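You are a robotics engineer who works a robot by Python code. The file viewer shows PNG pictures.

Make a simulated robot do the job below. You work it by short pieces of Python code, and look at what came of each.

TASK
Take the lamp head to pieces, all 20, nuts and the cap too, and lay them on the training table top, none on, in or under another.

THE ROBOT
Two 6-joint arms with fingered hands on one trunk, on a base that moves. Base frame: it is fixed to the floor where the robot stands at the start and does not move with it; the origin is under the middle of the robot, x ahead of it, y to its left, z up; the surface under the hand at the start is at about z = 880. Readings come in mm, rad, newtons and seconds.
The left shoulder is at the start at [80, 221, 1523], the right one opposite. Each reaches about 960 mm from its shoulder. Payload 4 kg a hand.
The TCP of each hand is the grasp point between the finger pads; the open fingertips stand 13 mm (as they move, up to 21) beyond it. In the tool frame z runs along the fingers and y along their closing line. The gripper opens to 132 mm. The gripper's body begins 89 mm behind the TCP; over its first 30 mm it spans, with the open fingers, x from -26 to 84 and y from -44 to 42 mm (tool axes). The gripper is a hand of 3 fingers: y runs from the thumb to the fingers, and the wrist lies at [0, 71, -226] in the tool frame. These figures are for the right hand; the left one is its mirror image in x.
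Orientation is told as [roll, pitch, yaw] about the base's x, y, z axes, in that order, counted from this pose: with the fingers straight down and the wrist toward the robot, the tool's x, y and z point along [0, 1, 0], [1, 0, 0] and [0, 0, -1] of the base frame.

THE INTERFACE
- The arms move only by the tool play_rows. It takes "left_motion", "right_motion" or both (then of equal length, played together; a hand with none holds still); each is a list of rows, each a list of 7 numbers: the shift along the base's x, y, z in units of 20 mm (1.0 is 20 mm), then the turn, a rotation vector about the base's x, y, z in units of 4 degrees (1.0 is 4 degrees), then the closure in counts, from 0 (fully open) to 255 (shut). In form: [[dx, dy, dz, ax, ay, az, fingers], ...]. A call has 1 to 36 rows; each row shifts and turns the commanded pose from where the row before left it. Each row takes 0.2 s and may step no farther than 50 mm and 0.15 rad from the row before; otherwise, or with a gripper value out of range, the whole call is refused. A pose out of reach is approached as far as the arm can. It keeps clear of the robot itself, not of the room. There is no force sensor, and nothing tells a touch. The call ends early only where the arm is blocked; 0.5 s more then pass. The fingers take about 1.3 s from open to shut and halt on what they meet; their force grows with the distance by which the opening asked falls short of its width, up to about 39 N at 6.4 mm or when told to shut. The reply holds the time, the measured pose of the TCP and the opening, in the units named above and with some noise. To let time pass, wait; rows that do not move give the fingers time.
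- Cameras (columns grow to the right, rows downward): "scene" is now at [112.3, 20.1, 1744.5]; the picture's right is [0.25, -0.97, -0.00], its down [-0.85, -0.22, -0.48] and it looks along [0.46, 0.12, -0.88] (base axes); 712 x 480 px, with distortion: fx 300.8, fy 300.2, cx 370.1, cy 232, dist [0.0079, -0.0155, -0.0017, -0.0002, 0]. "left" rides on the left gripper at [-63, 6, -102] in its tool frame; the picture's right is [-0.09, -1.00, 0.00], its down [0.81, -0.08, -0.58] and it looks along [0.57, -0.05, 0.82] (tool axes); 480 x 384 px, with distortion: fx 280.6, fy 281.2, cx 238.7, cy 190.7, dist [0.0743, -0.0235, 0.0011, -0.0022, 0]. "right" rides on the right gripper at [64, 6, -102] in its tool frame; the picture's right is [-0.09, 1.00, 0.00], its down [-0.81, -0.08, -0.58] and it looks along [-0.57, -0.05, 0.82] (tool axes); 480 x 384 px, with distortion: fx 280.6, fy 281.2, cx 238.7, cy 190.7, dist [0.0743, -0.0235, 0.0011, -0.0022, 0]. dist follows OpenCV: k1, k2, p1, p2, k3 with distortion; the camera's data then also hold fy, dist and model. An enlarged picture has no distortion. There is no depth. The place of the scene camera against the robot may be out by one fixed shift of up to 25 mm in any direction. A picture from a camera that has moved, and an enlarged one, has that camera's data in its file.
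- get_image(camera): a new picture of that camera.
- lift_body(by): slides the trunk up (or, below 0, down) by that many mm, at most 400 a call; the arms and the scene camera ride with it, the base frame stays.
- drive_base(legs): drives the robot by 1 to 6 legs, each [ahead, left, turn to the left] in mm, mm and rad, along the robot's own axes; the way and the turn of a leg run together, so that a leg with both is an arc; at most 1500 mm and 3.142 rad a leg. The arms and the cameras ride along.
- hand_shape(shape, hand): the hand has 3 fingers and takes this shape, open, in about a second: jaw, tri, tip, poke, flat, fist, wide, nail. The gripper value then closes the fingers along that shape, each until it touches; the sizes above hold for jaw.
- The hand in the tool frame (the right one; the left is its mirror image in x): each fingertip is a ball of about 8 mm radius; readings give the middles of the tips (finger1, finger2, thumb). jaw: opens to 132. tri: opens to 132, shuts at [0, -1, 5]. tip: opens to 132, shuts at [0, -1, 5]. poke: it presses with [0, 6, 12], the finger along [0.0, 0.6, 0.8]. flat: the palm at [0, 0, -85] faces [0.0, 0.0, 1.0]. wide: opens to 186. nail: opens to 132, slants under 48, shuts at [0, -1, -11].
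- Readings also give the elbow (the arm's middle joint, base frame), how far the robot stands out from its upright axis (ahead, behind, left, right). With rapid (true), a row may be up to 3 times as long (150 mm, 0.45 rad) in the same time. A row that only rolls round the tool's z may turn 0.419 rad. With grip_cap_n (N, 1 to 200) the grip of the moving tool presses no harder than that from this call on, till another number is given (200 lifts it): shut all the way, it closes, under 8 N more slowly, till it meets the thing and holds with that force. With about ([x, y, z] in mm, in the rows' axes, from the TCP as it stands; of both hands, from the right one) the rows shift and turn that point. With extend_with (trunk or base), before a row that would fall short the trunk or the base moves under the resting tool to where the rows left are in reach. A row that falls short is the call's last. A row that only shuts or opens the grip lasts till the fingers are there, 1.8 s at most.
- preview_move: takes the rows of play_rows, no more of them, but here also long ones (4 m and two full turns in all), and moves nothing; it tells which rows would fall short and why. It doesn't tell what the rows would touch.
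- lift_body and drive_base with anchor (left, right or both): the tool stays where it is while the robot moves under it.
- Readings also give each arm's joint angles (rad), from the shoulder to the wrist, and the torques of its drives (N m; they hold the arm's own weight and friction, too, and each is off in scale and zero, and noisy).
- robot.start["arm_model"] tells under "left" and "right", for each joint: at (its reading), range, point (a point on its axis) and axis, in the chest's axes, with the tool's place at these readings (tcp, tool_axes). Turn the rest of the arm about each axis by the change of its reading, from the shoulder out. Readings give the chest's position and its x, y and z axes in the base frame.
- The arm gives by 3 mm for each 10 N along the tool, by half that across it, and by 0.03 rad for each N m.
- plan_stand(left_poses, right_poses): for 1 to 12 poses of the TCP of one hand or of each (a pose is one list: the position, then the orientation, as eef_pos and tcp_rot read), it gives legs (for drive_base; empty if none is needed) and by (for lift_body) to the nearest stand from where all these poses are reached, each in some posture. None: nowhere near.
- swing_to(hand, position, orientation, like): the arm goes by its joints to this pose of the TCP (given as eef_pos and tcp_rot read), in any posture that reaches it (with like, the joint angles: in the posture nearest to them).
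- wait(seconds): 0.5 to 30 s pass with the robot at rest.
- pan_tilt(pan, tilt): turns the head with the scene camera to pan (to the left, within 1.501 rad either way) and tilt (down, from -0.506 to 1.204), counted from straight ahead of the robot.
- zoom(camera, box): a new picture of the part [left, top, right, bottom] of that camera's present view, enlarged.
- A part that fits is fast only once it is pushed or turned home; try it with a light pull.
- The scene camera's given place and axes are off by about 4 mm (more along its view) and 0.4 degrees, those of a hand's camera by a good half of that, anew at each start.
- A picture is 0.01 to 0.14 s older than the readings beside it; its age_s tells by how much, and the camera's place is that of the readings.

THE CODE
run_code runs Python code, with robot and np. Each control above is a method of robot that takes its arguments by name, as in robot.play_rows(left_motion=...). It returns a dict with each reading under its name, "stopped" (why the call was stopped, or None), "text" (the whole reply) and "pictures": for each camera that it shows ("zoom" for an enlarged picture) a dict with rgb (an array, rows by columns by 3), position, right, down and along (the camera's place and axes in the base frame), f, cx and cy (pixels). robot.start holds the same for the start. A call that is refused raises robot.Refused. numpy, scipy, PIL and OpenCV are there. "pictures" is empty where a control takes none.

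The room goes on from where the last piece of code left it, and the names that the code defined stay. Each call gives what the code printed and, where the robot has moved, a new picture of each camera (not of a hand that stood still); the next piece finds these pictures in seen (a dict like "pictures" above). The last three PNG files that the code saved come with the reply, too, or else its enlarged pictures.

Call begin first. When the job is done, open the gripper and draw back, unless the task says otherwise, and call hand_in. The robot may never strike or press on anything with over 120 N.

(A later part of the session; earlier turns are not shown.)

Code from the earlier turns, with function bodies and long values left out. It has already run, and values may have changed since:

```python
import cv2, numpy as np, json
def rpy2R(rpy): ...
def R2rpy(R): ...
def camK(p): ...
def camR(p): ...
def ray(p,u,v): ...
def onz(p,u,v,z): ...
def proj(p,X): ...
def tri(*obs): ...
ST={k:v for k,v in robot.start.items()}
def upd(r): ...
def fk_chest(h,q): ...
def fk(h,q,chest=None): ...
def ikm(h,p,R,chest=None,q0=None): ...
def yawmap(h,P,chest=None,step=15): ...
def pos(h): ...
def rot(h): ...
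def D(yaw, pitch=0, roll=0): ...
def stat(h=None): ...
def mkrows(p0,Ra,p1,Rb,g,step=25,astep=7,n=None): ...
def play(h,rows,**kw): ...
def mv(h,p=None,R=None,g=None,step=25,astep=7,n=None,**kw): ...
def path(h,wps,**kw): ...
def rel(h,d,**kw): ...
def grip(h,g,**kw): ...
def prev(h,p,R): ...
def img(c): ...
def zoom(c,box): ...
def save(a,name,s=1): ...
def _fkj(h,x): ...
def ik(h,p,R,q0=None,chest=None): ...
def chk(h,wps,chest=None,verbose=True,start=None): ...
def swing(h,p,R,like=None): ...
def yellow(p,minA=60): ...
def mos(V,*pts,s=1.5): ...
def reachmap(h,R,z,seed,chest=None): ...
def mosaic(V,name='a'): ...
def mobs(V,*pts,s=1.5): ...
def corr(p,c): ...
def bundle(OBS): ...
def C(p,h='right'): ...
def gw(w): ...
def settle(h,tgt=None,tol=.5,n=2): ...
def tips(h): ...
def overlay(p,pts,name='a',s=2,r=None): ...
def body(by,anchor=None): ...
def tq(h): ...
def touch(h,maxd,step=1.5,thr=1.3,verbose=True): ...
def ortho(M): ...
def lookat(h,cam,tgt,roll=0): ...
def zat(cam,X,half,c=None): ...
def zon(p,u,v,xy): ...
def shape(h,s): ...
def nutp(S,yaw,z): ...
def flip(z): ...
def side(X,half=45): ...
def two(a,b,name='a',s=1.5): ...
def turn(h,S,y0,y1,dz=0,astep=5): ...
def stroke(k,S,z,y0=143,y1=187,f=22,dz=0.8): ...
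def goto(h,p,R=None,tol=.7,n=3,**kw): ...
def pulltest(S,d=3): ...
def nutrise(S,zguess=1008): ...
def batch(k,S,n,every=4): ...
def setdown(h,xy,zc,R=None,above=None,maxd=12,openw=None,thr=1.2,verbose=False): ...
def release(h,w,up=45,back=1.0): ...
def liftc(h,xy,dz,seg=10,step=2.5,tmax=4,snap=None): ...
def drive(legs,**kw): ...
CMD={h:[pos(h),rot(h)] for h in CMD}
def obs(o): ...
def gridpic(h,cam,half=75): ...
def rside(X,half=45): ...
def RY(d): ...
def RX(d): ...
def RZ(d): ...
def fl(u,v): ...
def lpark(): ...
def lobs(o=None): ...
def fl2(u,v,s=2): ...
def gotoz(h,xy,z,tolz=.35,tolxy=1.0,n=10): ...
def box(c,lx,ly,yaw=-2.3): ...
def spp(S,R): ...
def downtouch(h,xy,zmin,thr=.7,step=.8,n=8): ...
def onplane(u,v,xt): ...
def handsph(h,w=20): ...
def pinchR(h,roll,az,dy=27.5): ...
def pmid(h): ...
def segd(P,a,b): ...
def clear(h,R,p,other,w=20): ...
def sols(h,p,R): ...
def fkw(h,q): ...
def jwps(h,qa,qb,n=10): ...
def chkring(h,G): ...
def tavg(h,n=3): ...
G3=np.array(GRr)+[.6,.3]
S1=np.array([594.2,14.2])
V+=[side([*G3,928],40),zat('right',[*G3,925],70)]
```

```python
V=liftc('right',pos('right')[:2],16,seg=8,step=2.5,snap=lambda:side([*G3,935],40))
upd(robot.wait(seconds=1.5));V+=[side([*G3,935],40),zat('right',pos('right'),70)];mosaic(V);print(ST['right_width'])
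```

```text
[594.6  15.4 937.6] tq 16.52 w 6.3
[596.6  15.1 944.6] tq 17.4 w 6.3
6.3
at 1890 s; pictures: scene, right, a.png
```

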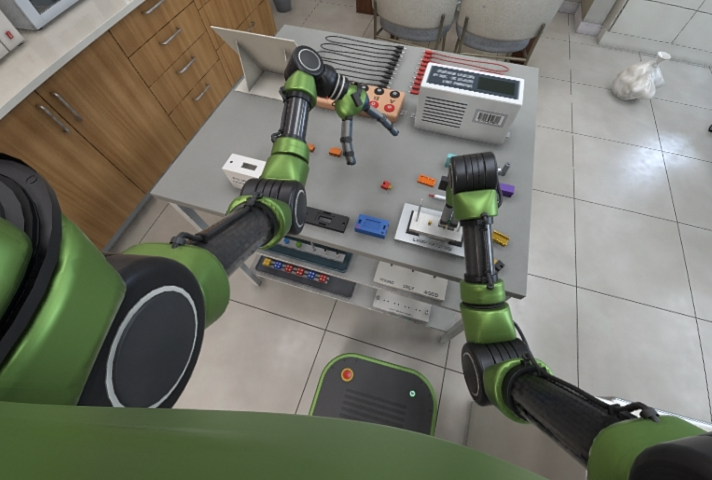

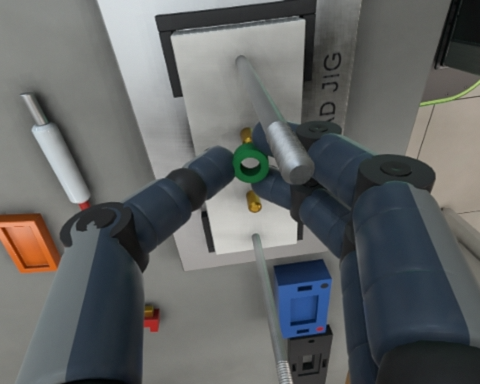

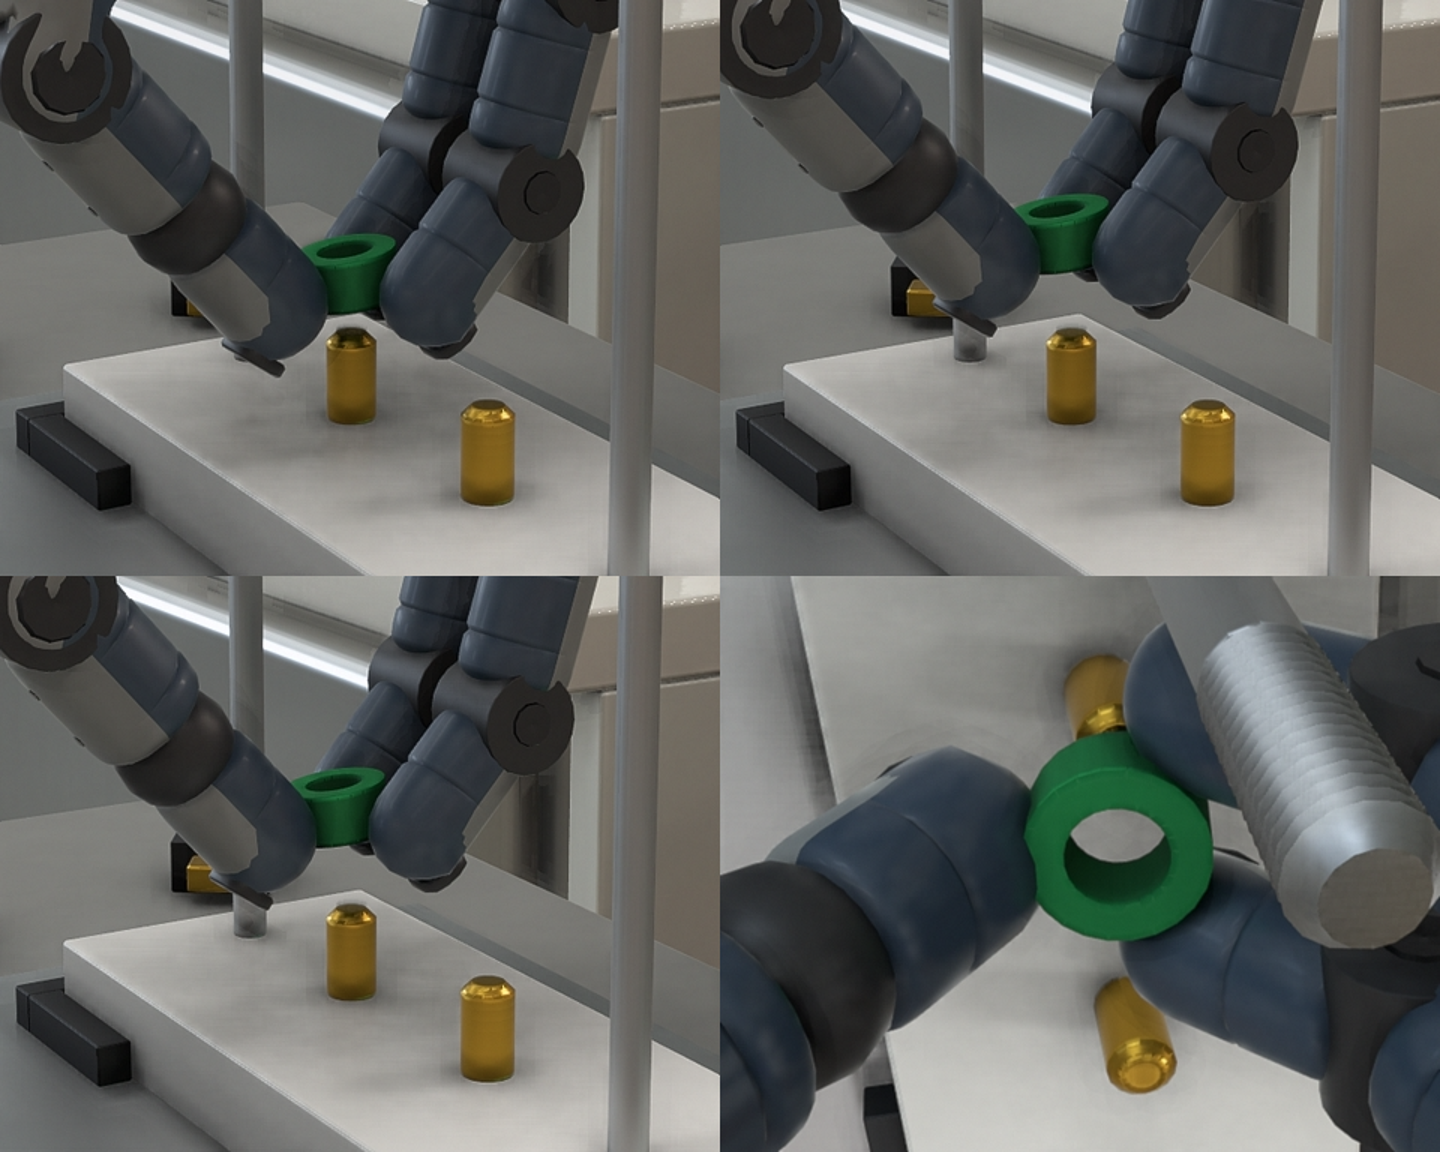

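```python
c=CMD['right'][0].copy()
w=[dict(p=[*c[:2],c[2]+5],step=3),dict(p=[700,c[1],c[2]+5],step=12),dict(p=[703,-40,926],R=D(170,-3),step=12),dict(p=[694,-141,920],R=D(159,0),step=12)]
assert chk('right',w,verbose=False);path('right',w);upd(robot.wait(seconds=.5));stat('right')
V=[zat('right',pos('right')-[0,0,6],110)]
setdown('right',[694,-141],892.5);stat('right')
rel('right',[0,0,1]);grip('right',gw(13));upd(robot.wait(seconds=1));V.append(zat('right',pos('right')-[0,0,6],110))
release('right',24,up=45,back=0);upd(robot.wait(seconds=.5))
V.append(zat('right',[690,-130,884],130));mosaic(V)
```

```text
right [ 690.9 -144.5  919.2] [ -0.2   0.1 159.1] w 6.3 q [-0.04  0.31  0.    1.66 -0.26 -1.32 -2.75] cmd-err [-3.1 -3.5 -0.8] t 1896.0
setdown True 18.55 [(896.0, 894.7, 18.42), (894.5, 894.4, 17.92), (893.0, 895.1, 15.92)]
right [ 690.2 -143.8  895.1] [ -0.1  -0.1 159.1] w 6.6 q [-0.04  0.3   0.    1.6  -0.27 -1.25 -2.73] cmd-err [-3.8 -2.8  2.1] t 1901.5
at 1908 s; pictures: scene, right, a.png
```

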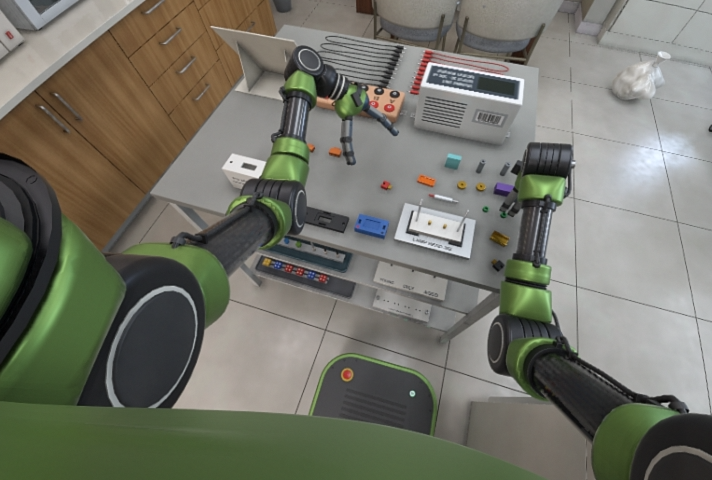

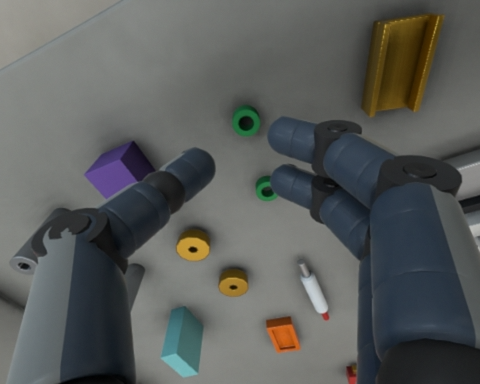

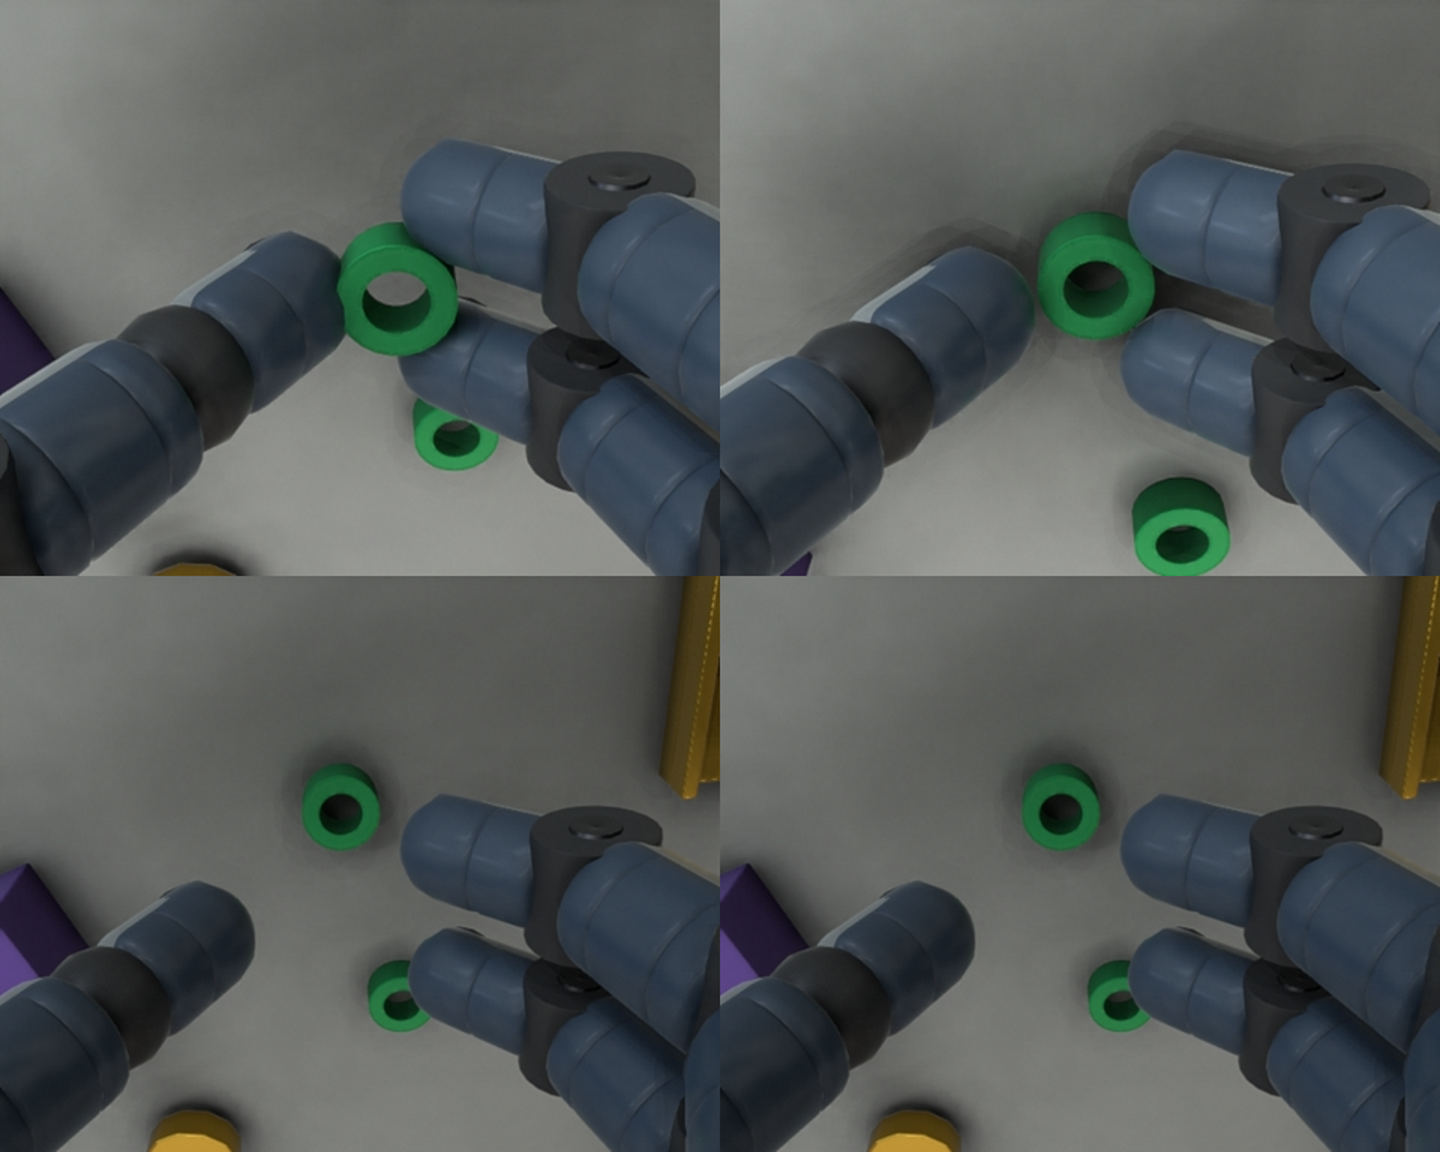

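```python
w=[dict(p=[700,-110,950],R=D(165)),dict(p=[703,-50,925],R=D(175,0,0),g=0)]
assert chk('right',w,verbose=False);path('right',w);upd(robot.wait(seconds=.6))
save(zat('right',[703,10,886],60)['rgb'],'a',2)
save(side([703,55,886],35)['rgb'],'b',2)
```

```text
at 1910 s; pictures: scene, right, a.png, b.png
```

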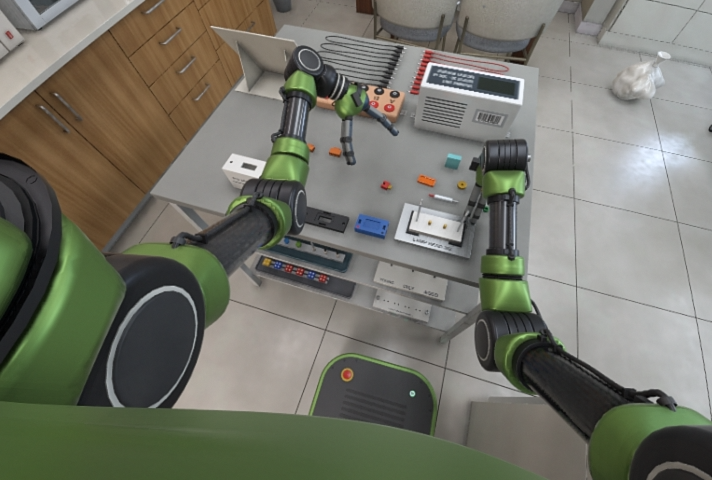

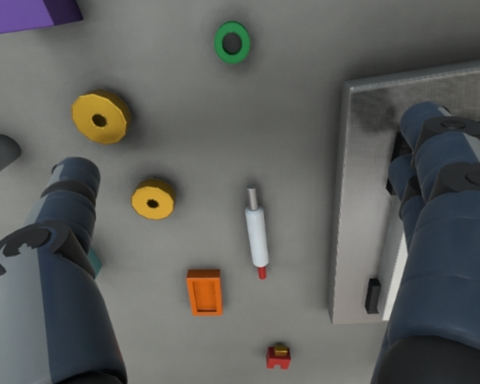

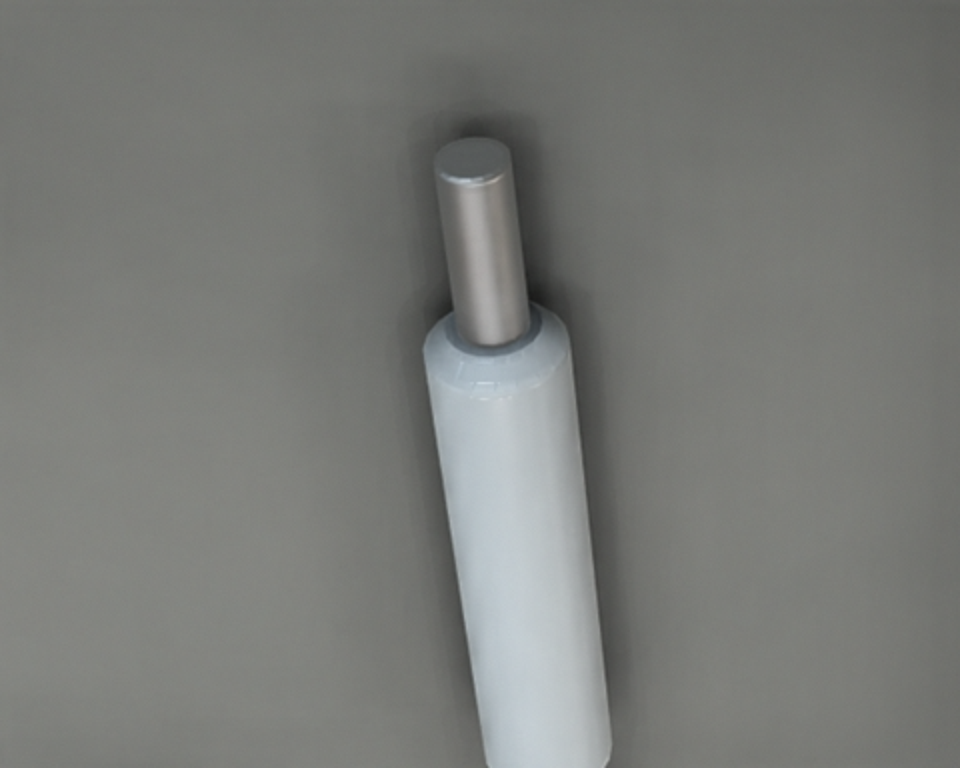

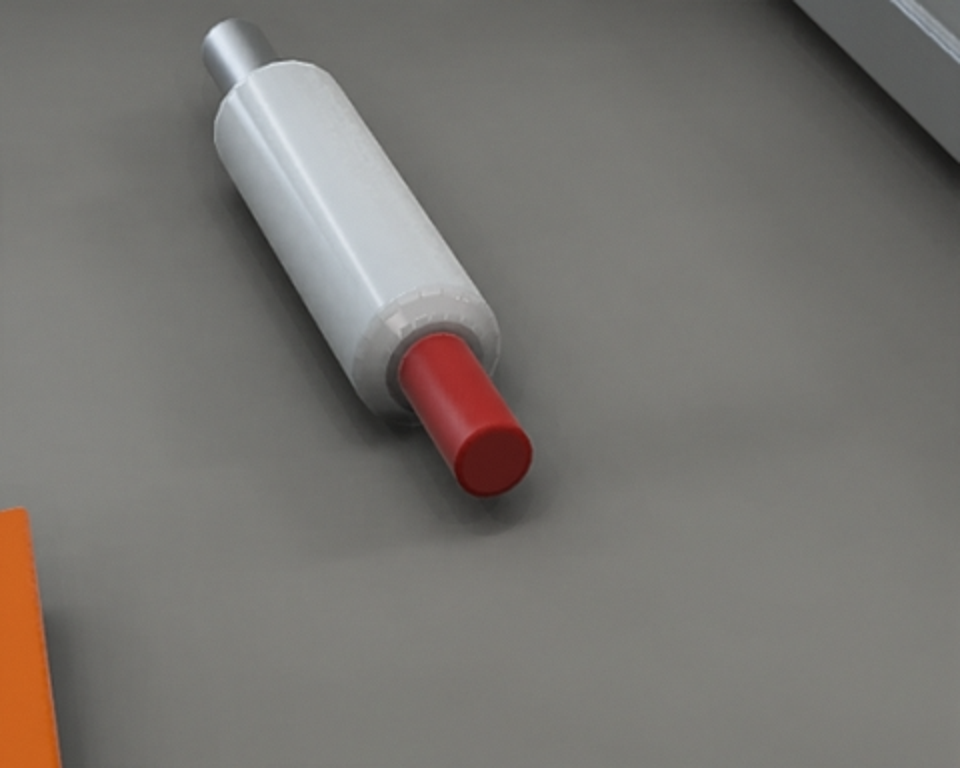

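```python
RB=RZ(-2.2)@RX(-12)@RZ(2.2)@D(177.8,0);print(RB[:,2],RB[:,0])
BC=np.array([590.8,34.6]);ax=RZ(-2.2)@[0,1,0]
ball=np.array([*BC,907])+ax*-6;PB=ball-RB@[0,-.5,4.4];print(PB)
for s in([592,89.3,1011],[588.6,-20.4,1011]): print((np.array(s)-PB)@RB)
up=-RB[:,2]
w=[dict(p=[703,-30,985]),dict(p=[690,PB[1]+2,975],R=RB,g=gw(76)),dict(p=[690,PB[1]+2,975],R=RB)]
assert chk('right',w+[dict(p=PB)],verbose=False)
for dz in(0,10,20,30,45,60): print(dz,{k:v for k,v in clear('right',RB,PB+[0,0,dz],None,76).items() if k!='flat'})
path('right',w);upd(robot.wait(seconds=.5))
mv('right',PB+[3,3,62],step=12);goto('right',PB+[0,0,30],step=6);stat('right')
save(side([590,34,965],130)['rgb'],'a',2)
```

```text
[-0.01 -0.21 -0.98] [-0.04 -0.98  0.21]
[590.11  29.54 911.3 ]
[ -37.76    0.4  -109.95]
[ 69.6   -0.41 -87.13]
0 {'sL': 9.4, 'sR': 1.3}
10 {'sL': 14.1, 'sR': 10.4}
20 {'sL': 20.2, 'sR': 19.9}
30 {'sL': 27.4, 'sR': 29.6}
45 {'sL': 39.4, 'sR': 44.3}
60 {'sL': 49.4, 'sR': 48.8}
right [588.5  28.4 940.9] [ 11.7  -0.1 177.8] w 76.6 q [-0.52  0.21  0.    1.85 -0.49 -1.51 -2.77] cmd-err [-4.8 -3.  -1.7] t 1920.6
at 1921 s; pictures: scene, right, a.png
```

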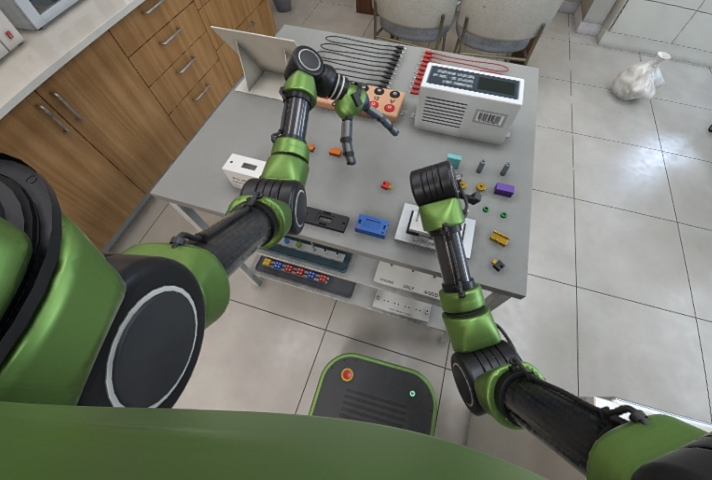

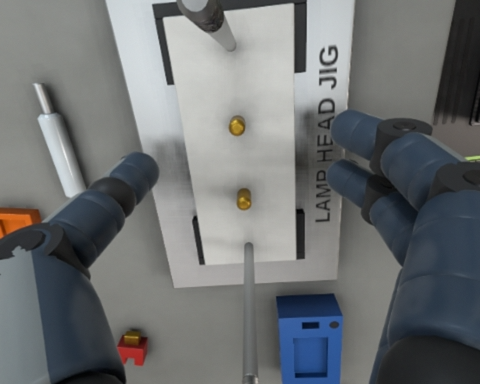

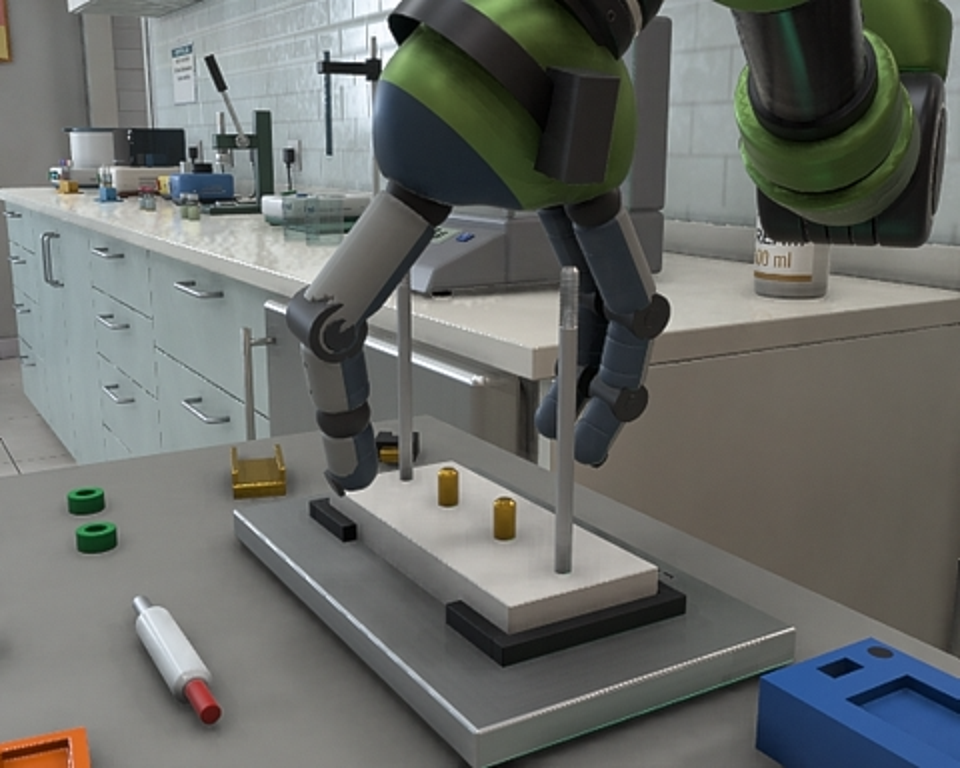

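```python
goto('right',PB+[0,0,12],step=4);print(pos('right'),tq('right'))
V=[side([590,75,1015],50)]
goto('right',PB+[0,0,4],step=2,n=1);print(pos('right'),tq('right'))
gotoz('right',PB[:2],PB[2],tolz=.7,tolxy=1.2,n=5);print(pos('right'),tq('right'),tips('right'))
V+=[side([590,75,1015],50),side([590,34,915],80),img('right')];mosaic(V)
```

```text
[589.6  30.1 923.9] [ 0.13 16.4  -2.55  6.6  -0.15  0.61 -0.08]
[589.1  30.  916.5] [ 0.18 15.97 -2.46  6.55 -0.16  0.59 -0.08]
[589.7  29.7 911.5] [-0.86 13.11 -2.36  4.7   0.47  0.59  0.24] [[543.24  18.3  908.5 ]
 [543.66  42.16 903.87]
 [636.41  27.28 906.53]]
at 1935 s; pictures: scene, right, a.png
```

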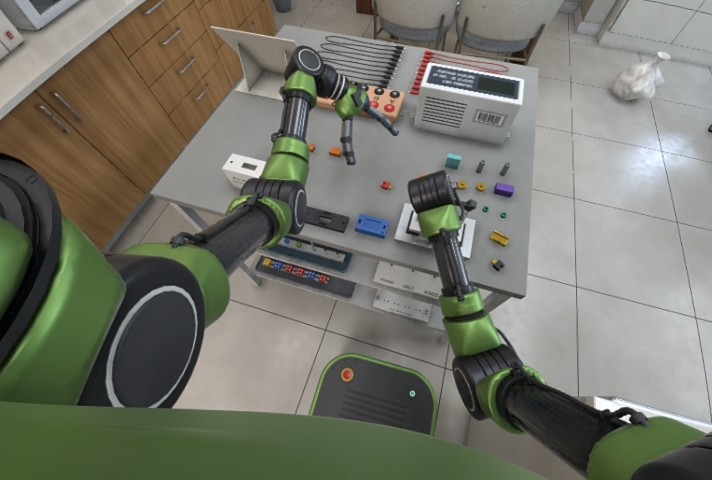

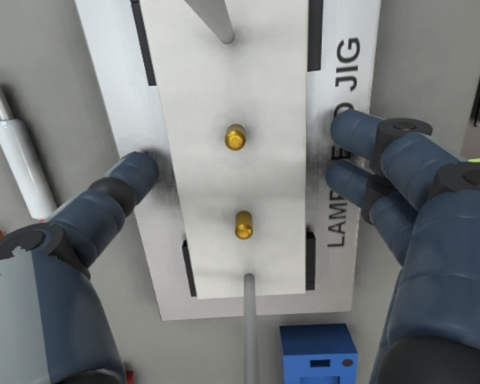

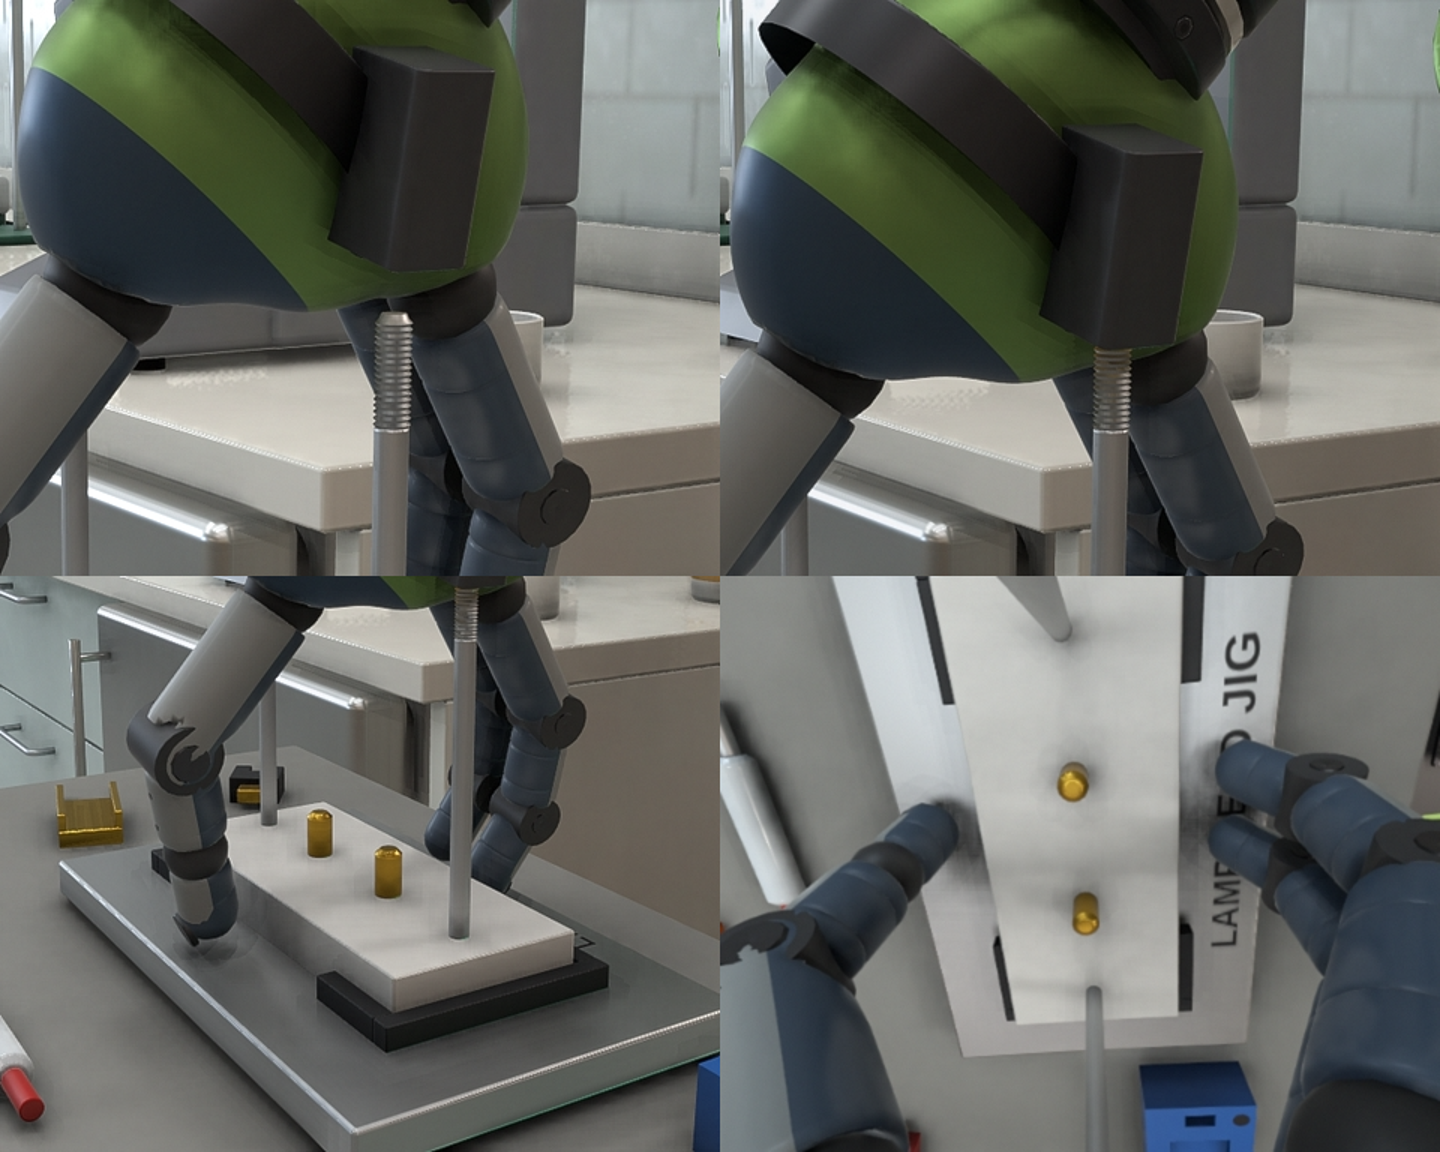

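```python
rel('right',[0,0,5],step=2);upd(robot.wait(seconds=.5));print(pos('right'),tq('right'))
rel('right',[.6,-6,0],step=2);upd(robot.wait(seconds=.5));print(pos('right'),tq('right'))
for i in range(3):
    rel('right',[0,0,-1]);upd(robot.wait(seconds=.5));print(pos('right'),tq('right'))
    if pos('right')[2]<913:break
V=[side([590,75,1015],50)]
grip('right',255,grip_cap_n=15);upd(robot.wait(seconds=1));stat('right');print(tips('right'),tq('right'))
V+=[side([590,75,1015],50),side([590,34,915],80),img('right')];mosaic(V)
```

```text
[589.2  29.4 914.5] [ 0.26 16.24 -2.66  6.66 -0.16  0.57 -0.08]
[590.8  24.2 915.7] [ 0.09 16.04 -2.31  6.33 -0.16  0.61 -0.07]
[590.1  24.1 914.2] [ 0.05 16.04 -2.45  6.49 -0.12  0.58 -0.07]
[591.3  23.4 912.2] [-0.04 15.91 -2.64  6.59 -0.2   0.59 -0.07]
right [591.4  23.4 912. ] [ 11.7  -0.1 177.8] w 52.9 q [-0.51  0.18  0.    1.8  -0.49 -1.44 -2.74] cmd-err [-1.5 -3.2 -1.5] t 1942.7
[[555.93  11.92 909.69]
 [557.22  35.17 904.77]
 [626.85  21.57 907.77]] [ 0.19 16.51 -2.5   7.1  -0.24  0.64 -0.07]
at 1943 s; pictures: scene, right, a.png
```

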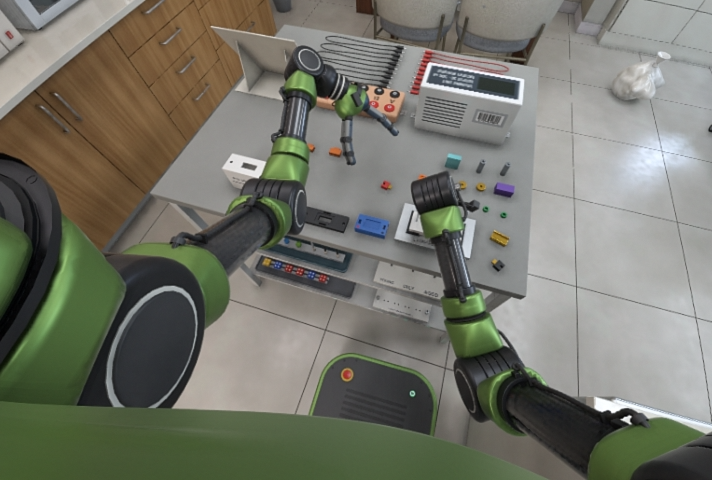

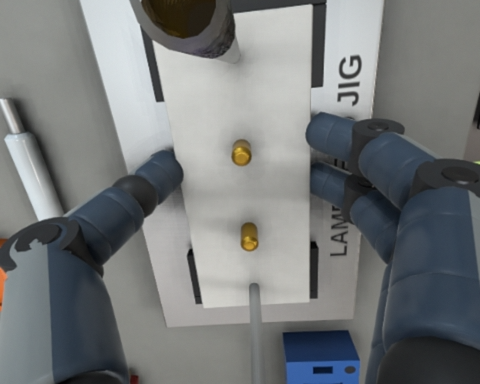

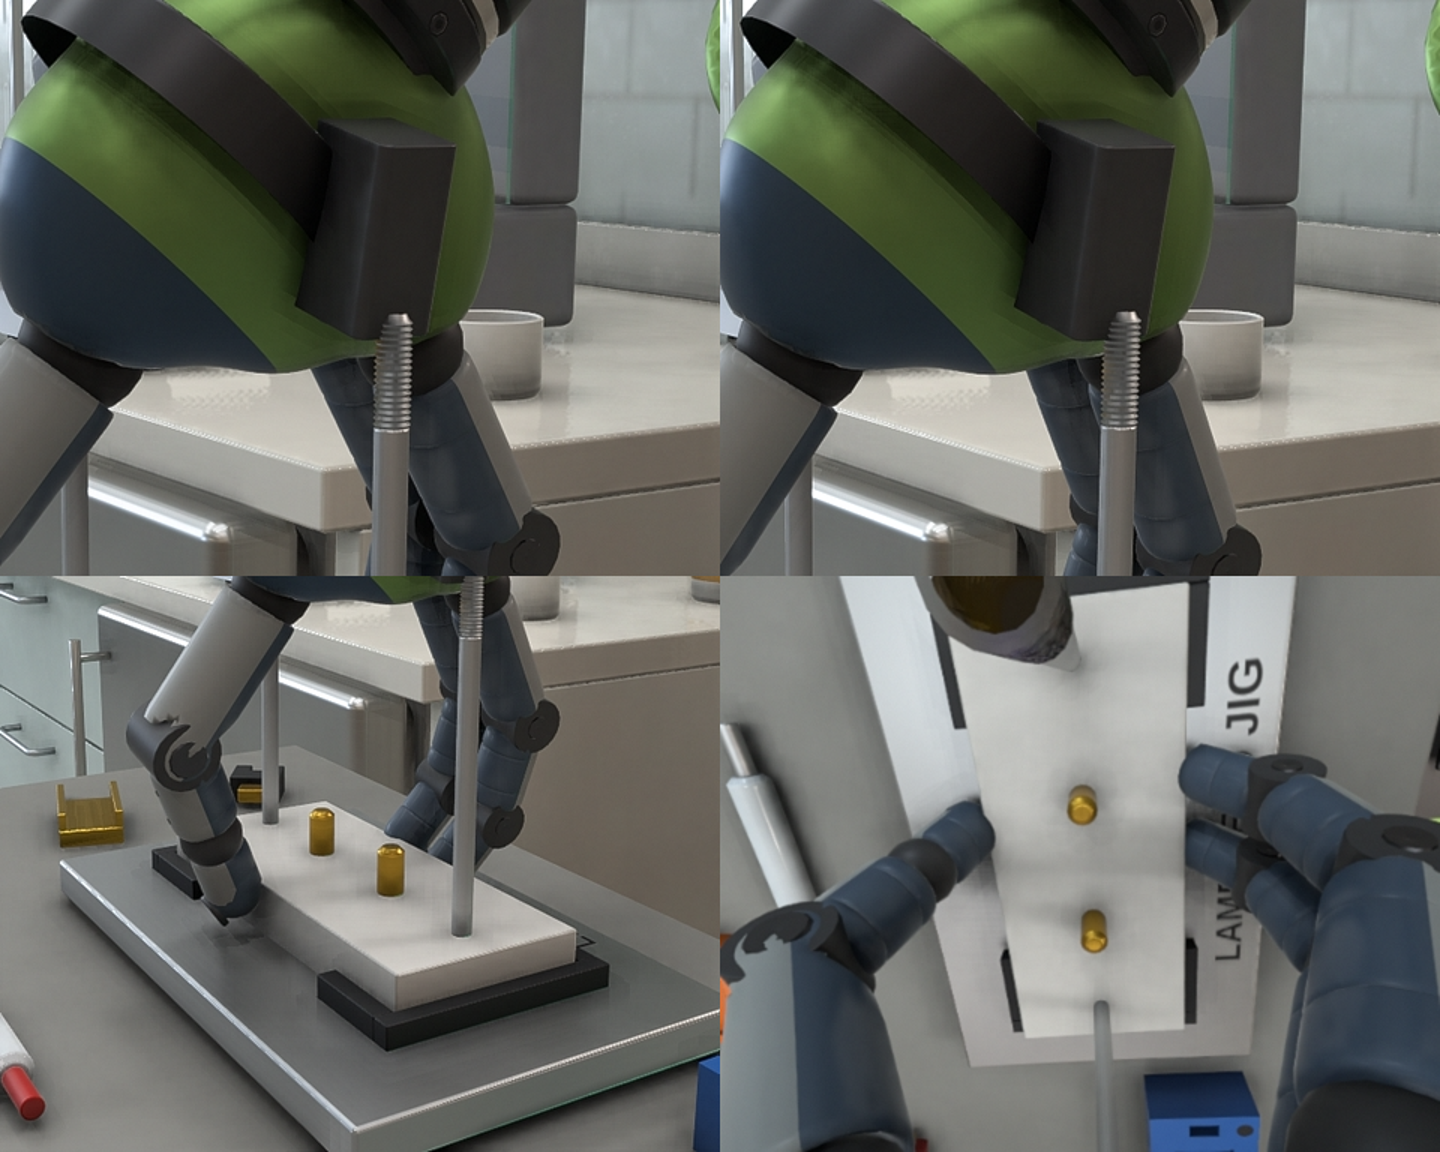

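```python
V=liftc('right',pos('right')[:2],12,seg=3,step=1.5,tmax=4,snap=lambda:side([590,34,915],80))
mosaic(V);print(tips('right'))
```

```text
[591.2  24.2 915.5] tq 17.57 w 52.9
[589.1  23.2 919.3] tq 16.54 w 52.9
[592.1  23.3 921.8] tq 17.66 w 52.9
[589.7  23.5 923.6] tq 17.1 w 53.0
[[554.24  11.97 921.27]
 [555.94  35.6  916.27]
 [625.16  21.69 919.44]]
at 1948 s; pictures: scene, right, a.png
```

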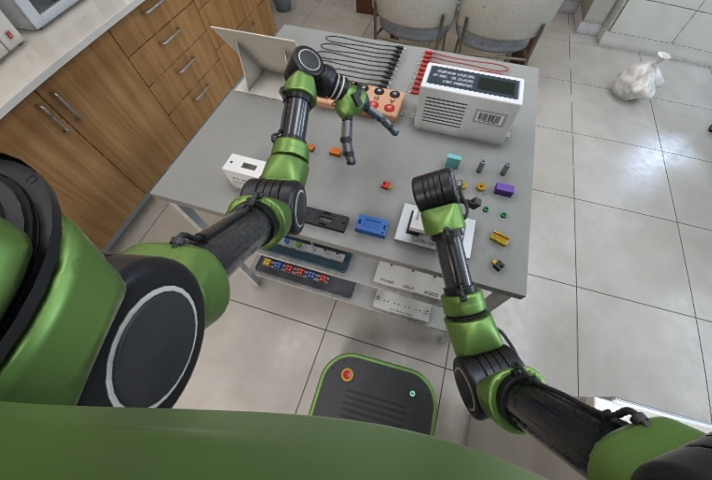

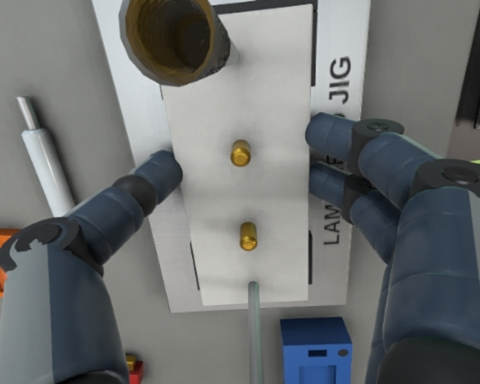

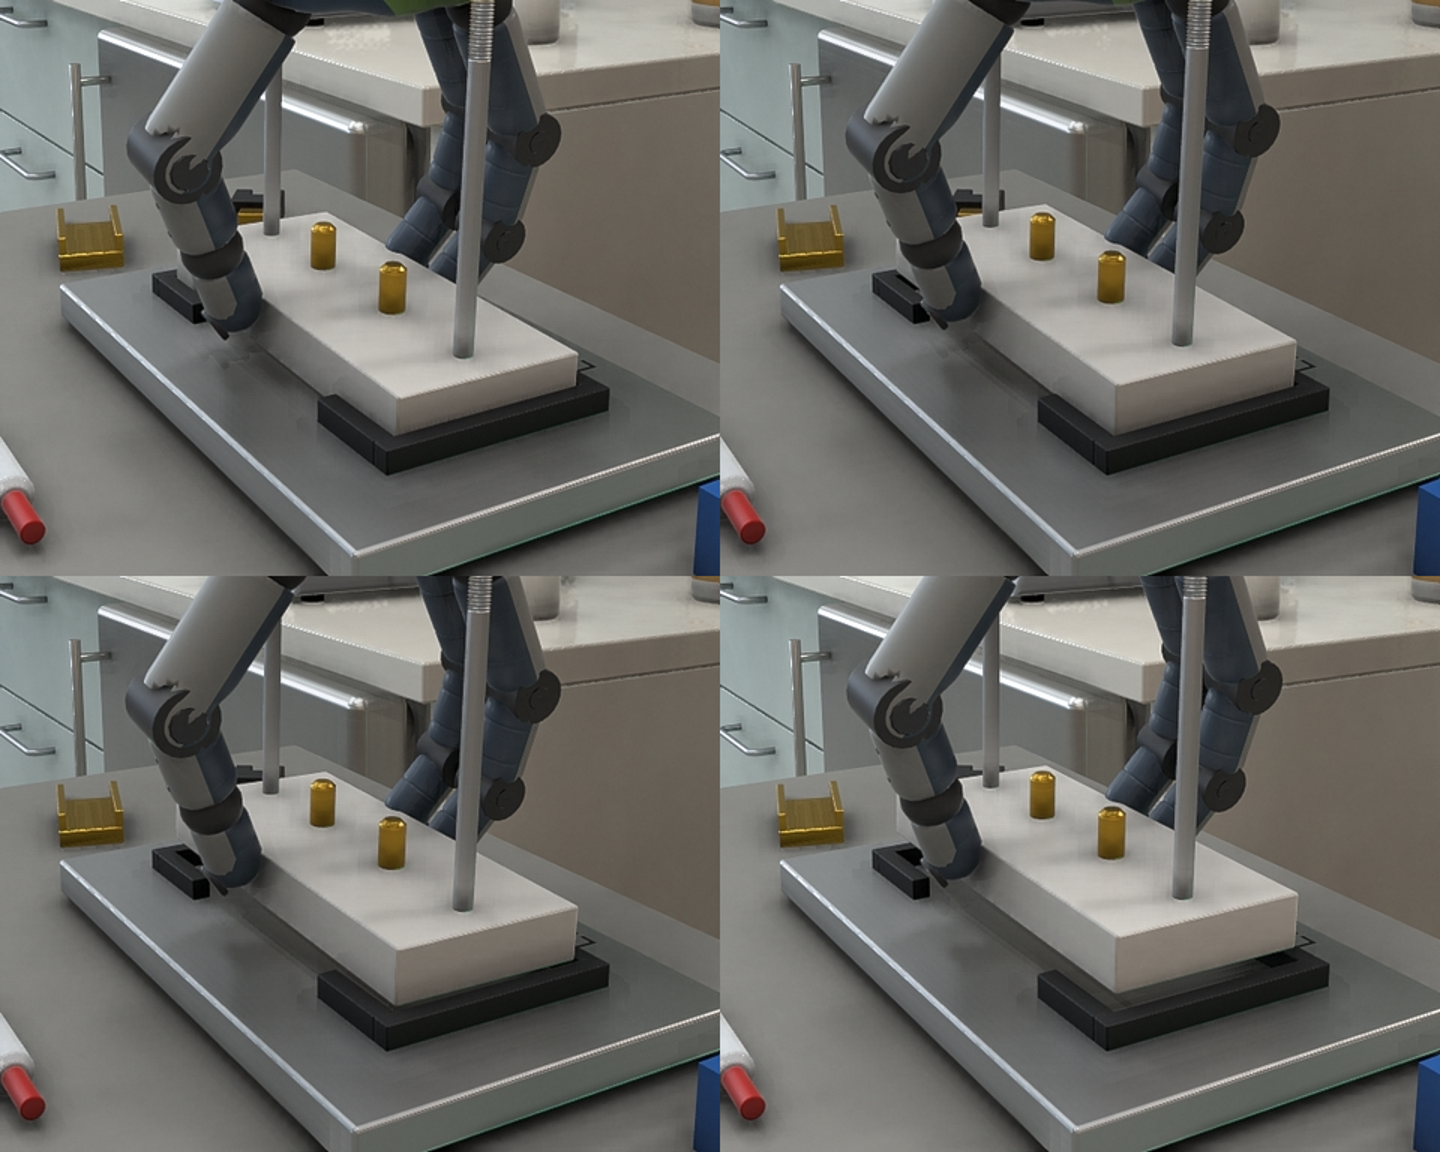

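```python
rel('right',[0,0,55],step=6);upd(robot.wait(seconds=.6));stat('right')
save(side([590,34,930],90)['rgb'],'a',2)
```

```text
right [591.6  24.1 979. ] [ 11.9   0.1 177.8] w 53.0 q [-0.51  0.25  0.    1.92 -0.49 -1.6  -2.83] cmd-err [-2.  -2.3 -1.5] t 1951.3
at 1951 s; pictures: scene, right, a.png
```

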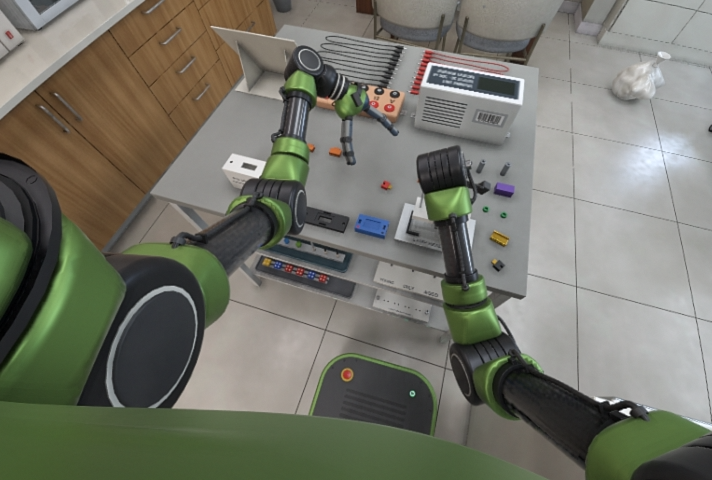

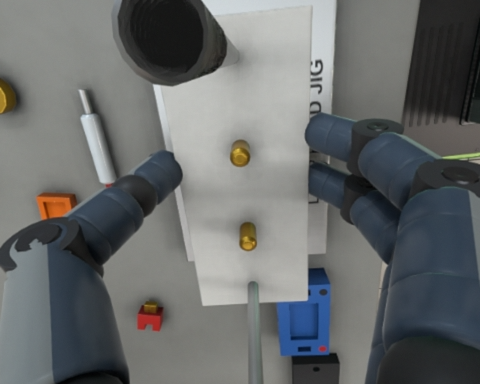

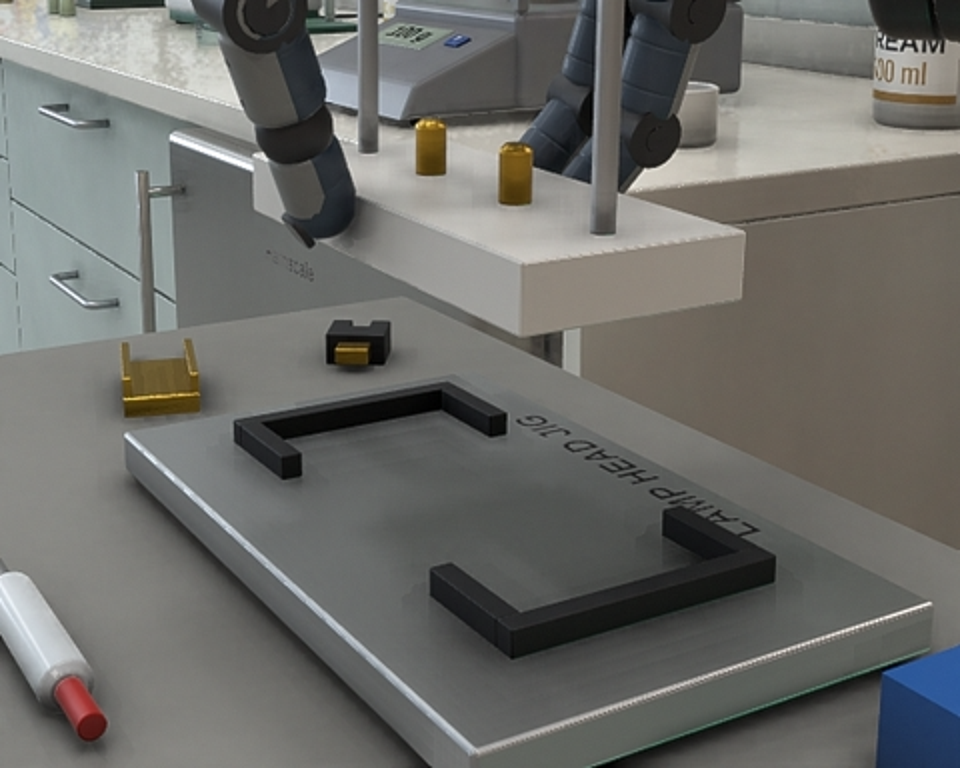

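```python
lpark()
w=[dict(p=[655,80,965],step=15),dict(p=[657,286,960],step=15)]
assert chk('right',w+[dict(p=[657,286,897])]);path('right',w);upd(robot.wait(seconds=.6));stat('right')
setdown('right',[657,286],898.5,thr=2.0,maxd=12);stat('right');print(tips('right'))
```

```text
chk [655.  80. 965.] [-0.54  0.45  0.    1.57 -0.51 -1.48 -2.73] 0.0
chk [657. 286. 960.] [-0.81  0.86  0.    0.83 -0.64 -1.35 -2.33] 0.0
chk [657. 286. 897.] [-0.81  0.9   0.    0.57 -0.69 -1.18 -2.19] 0.0
right [652.6 283.4 959.3] [ 11.9   0.1 177.8] w 53.0 q [-0.82  0.81  0.    0.92 -0.64 -1.39 -2.35] cmd-err [-4.4 -2.6 -0.7] t 1959.8
setdown True 28.54 [(902.0, 902.3, 28.98), (900.5, 898.6, 28.41), (899.0, 898.2, 28.03), (897.5, 898.0, 26.48), (896.0, 897.8, 25.88)]
right [653.9 283.1 897.8] [ 11.7   0.1 177.8] w 53.3 q [-0.82  0.84  0.    0.7  -0.67 -1.23 -2.23] cmd-err [-3.1 -2.9  1.8] t 1968.3
[[618.82 271.   895.64]
 [621.12 294.59 891.05]
 [689.36 281.31 893.64]]
at 1968 s; pictures: scene, right, left
```

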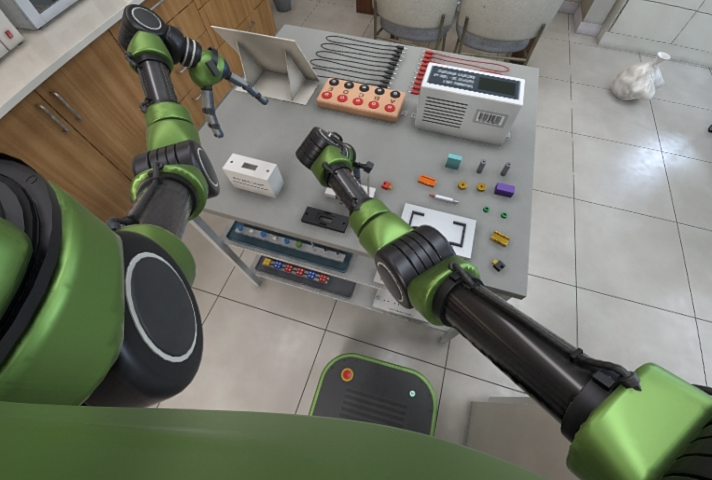

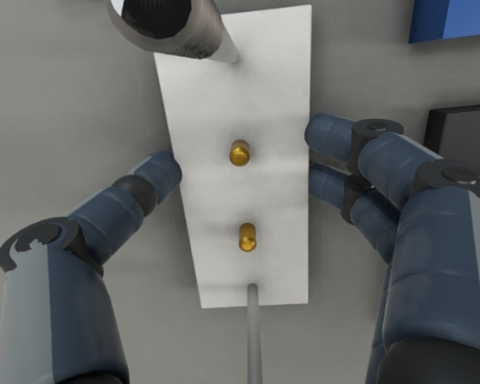

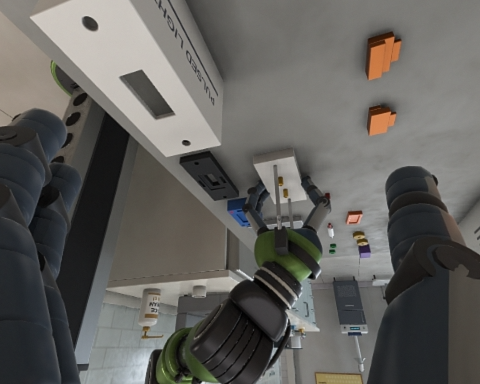

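```python
rel('right',[0,0,1]);grip('right',gw(72));upd(robot.wait(seconds=.8))
rel('right',[0,0,20],step=4);rel('right',[0,0,110],step=12);upd(robot.wait(seconds=.5));stat('right')
V=[zat('right',[550,335,890],70),zat('right',[560,205,900],70),side([620,560,920],150),side([790,425,890],90)]
for i,v in enumerate(V[:1]): save(v['rgb'],'b',2)
mosaic(V)
```

```text
right [ 654.1  282.3 1025.5] [ 11.6   0.1 177.8] w 71.0 q [-0.82  0.84  0.    1.06 -0.63 -1.52 -2.46] cmd-err [-2.9 -3.7 -1.5] t 1975.5
at 1976 s; pictures: scene, right, b.png, a.png
```

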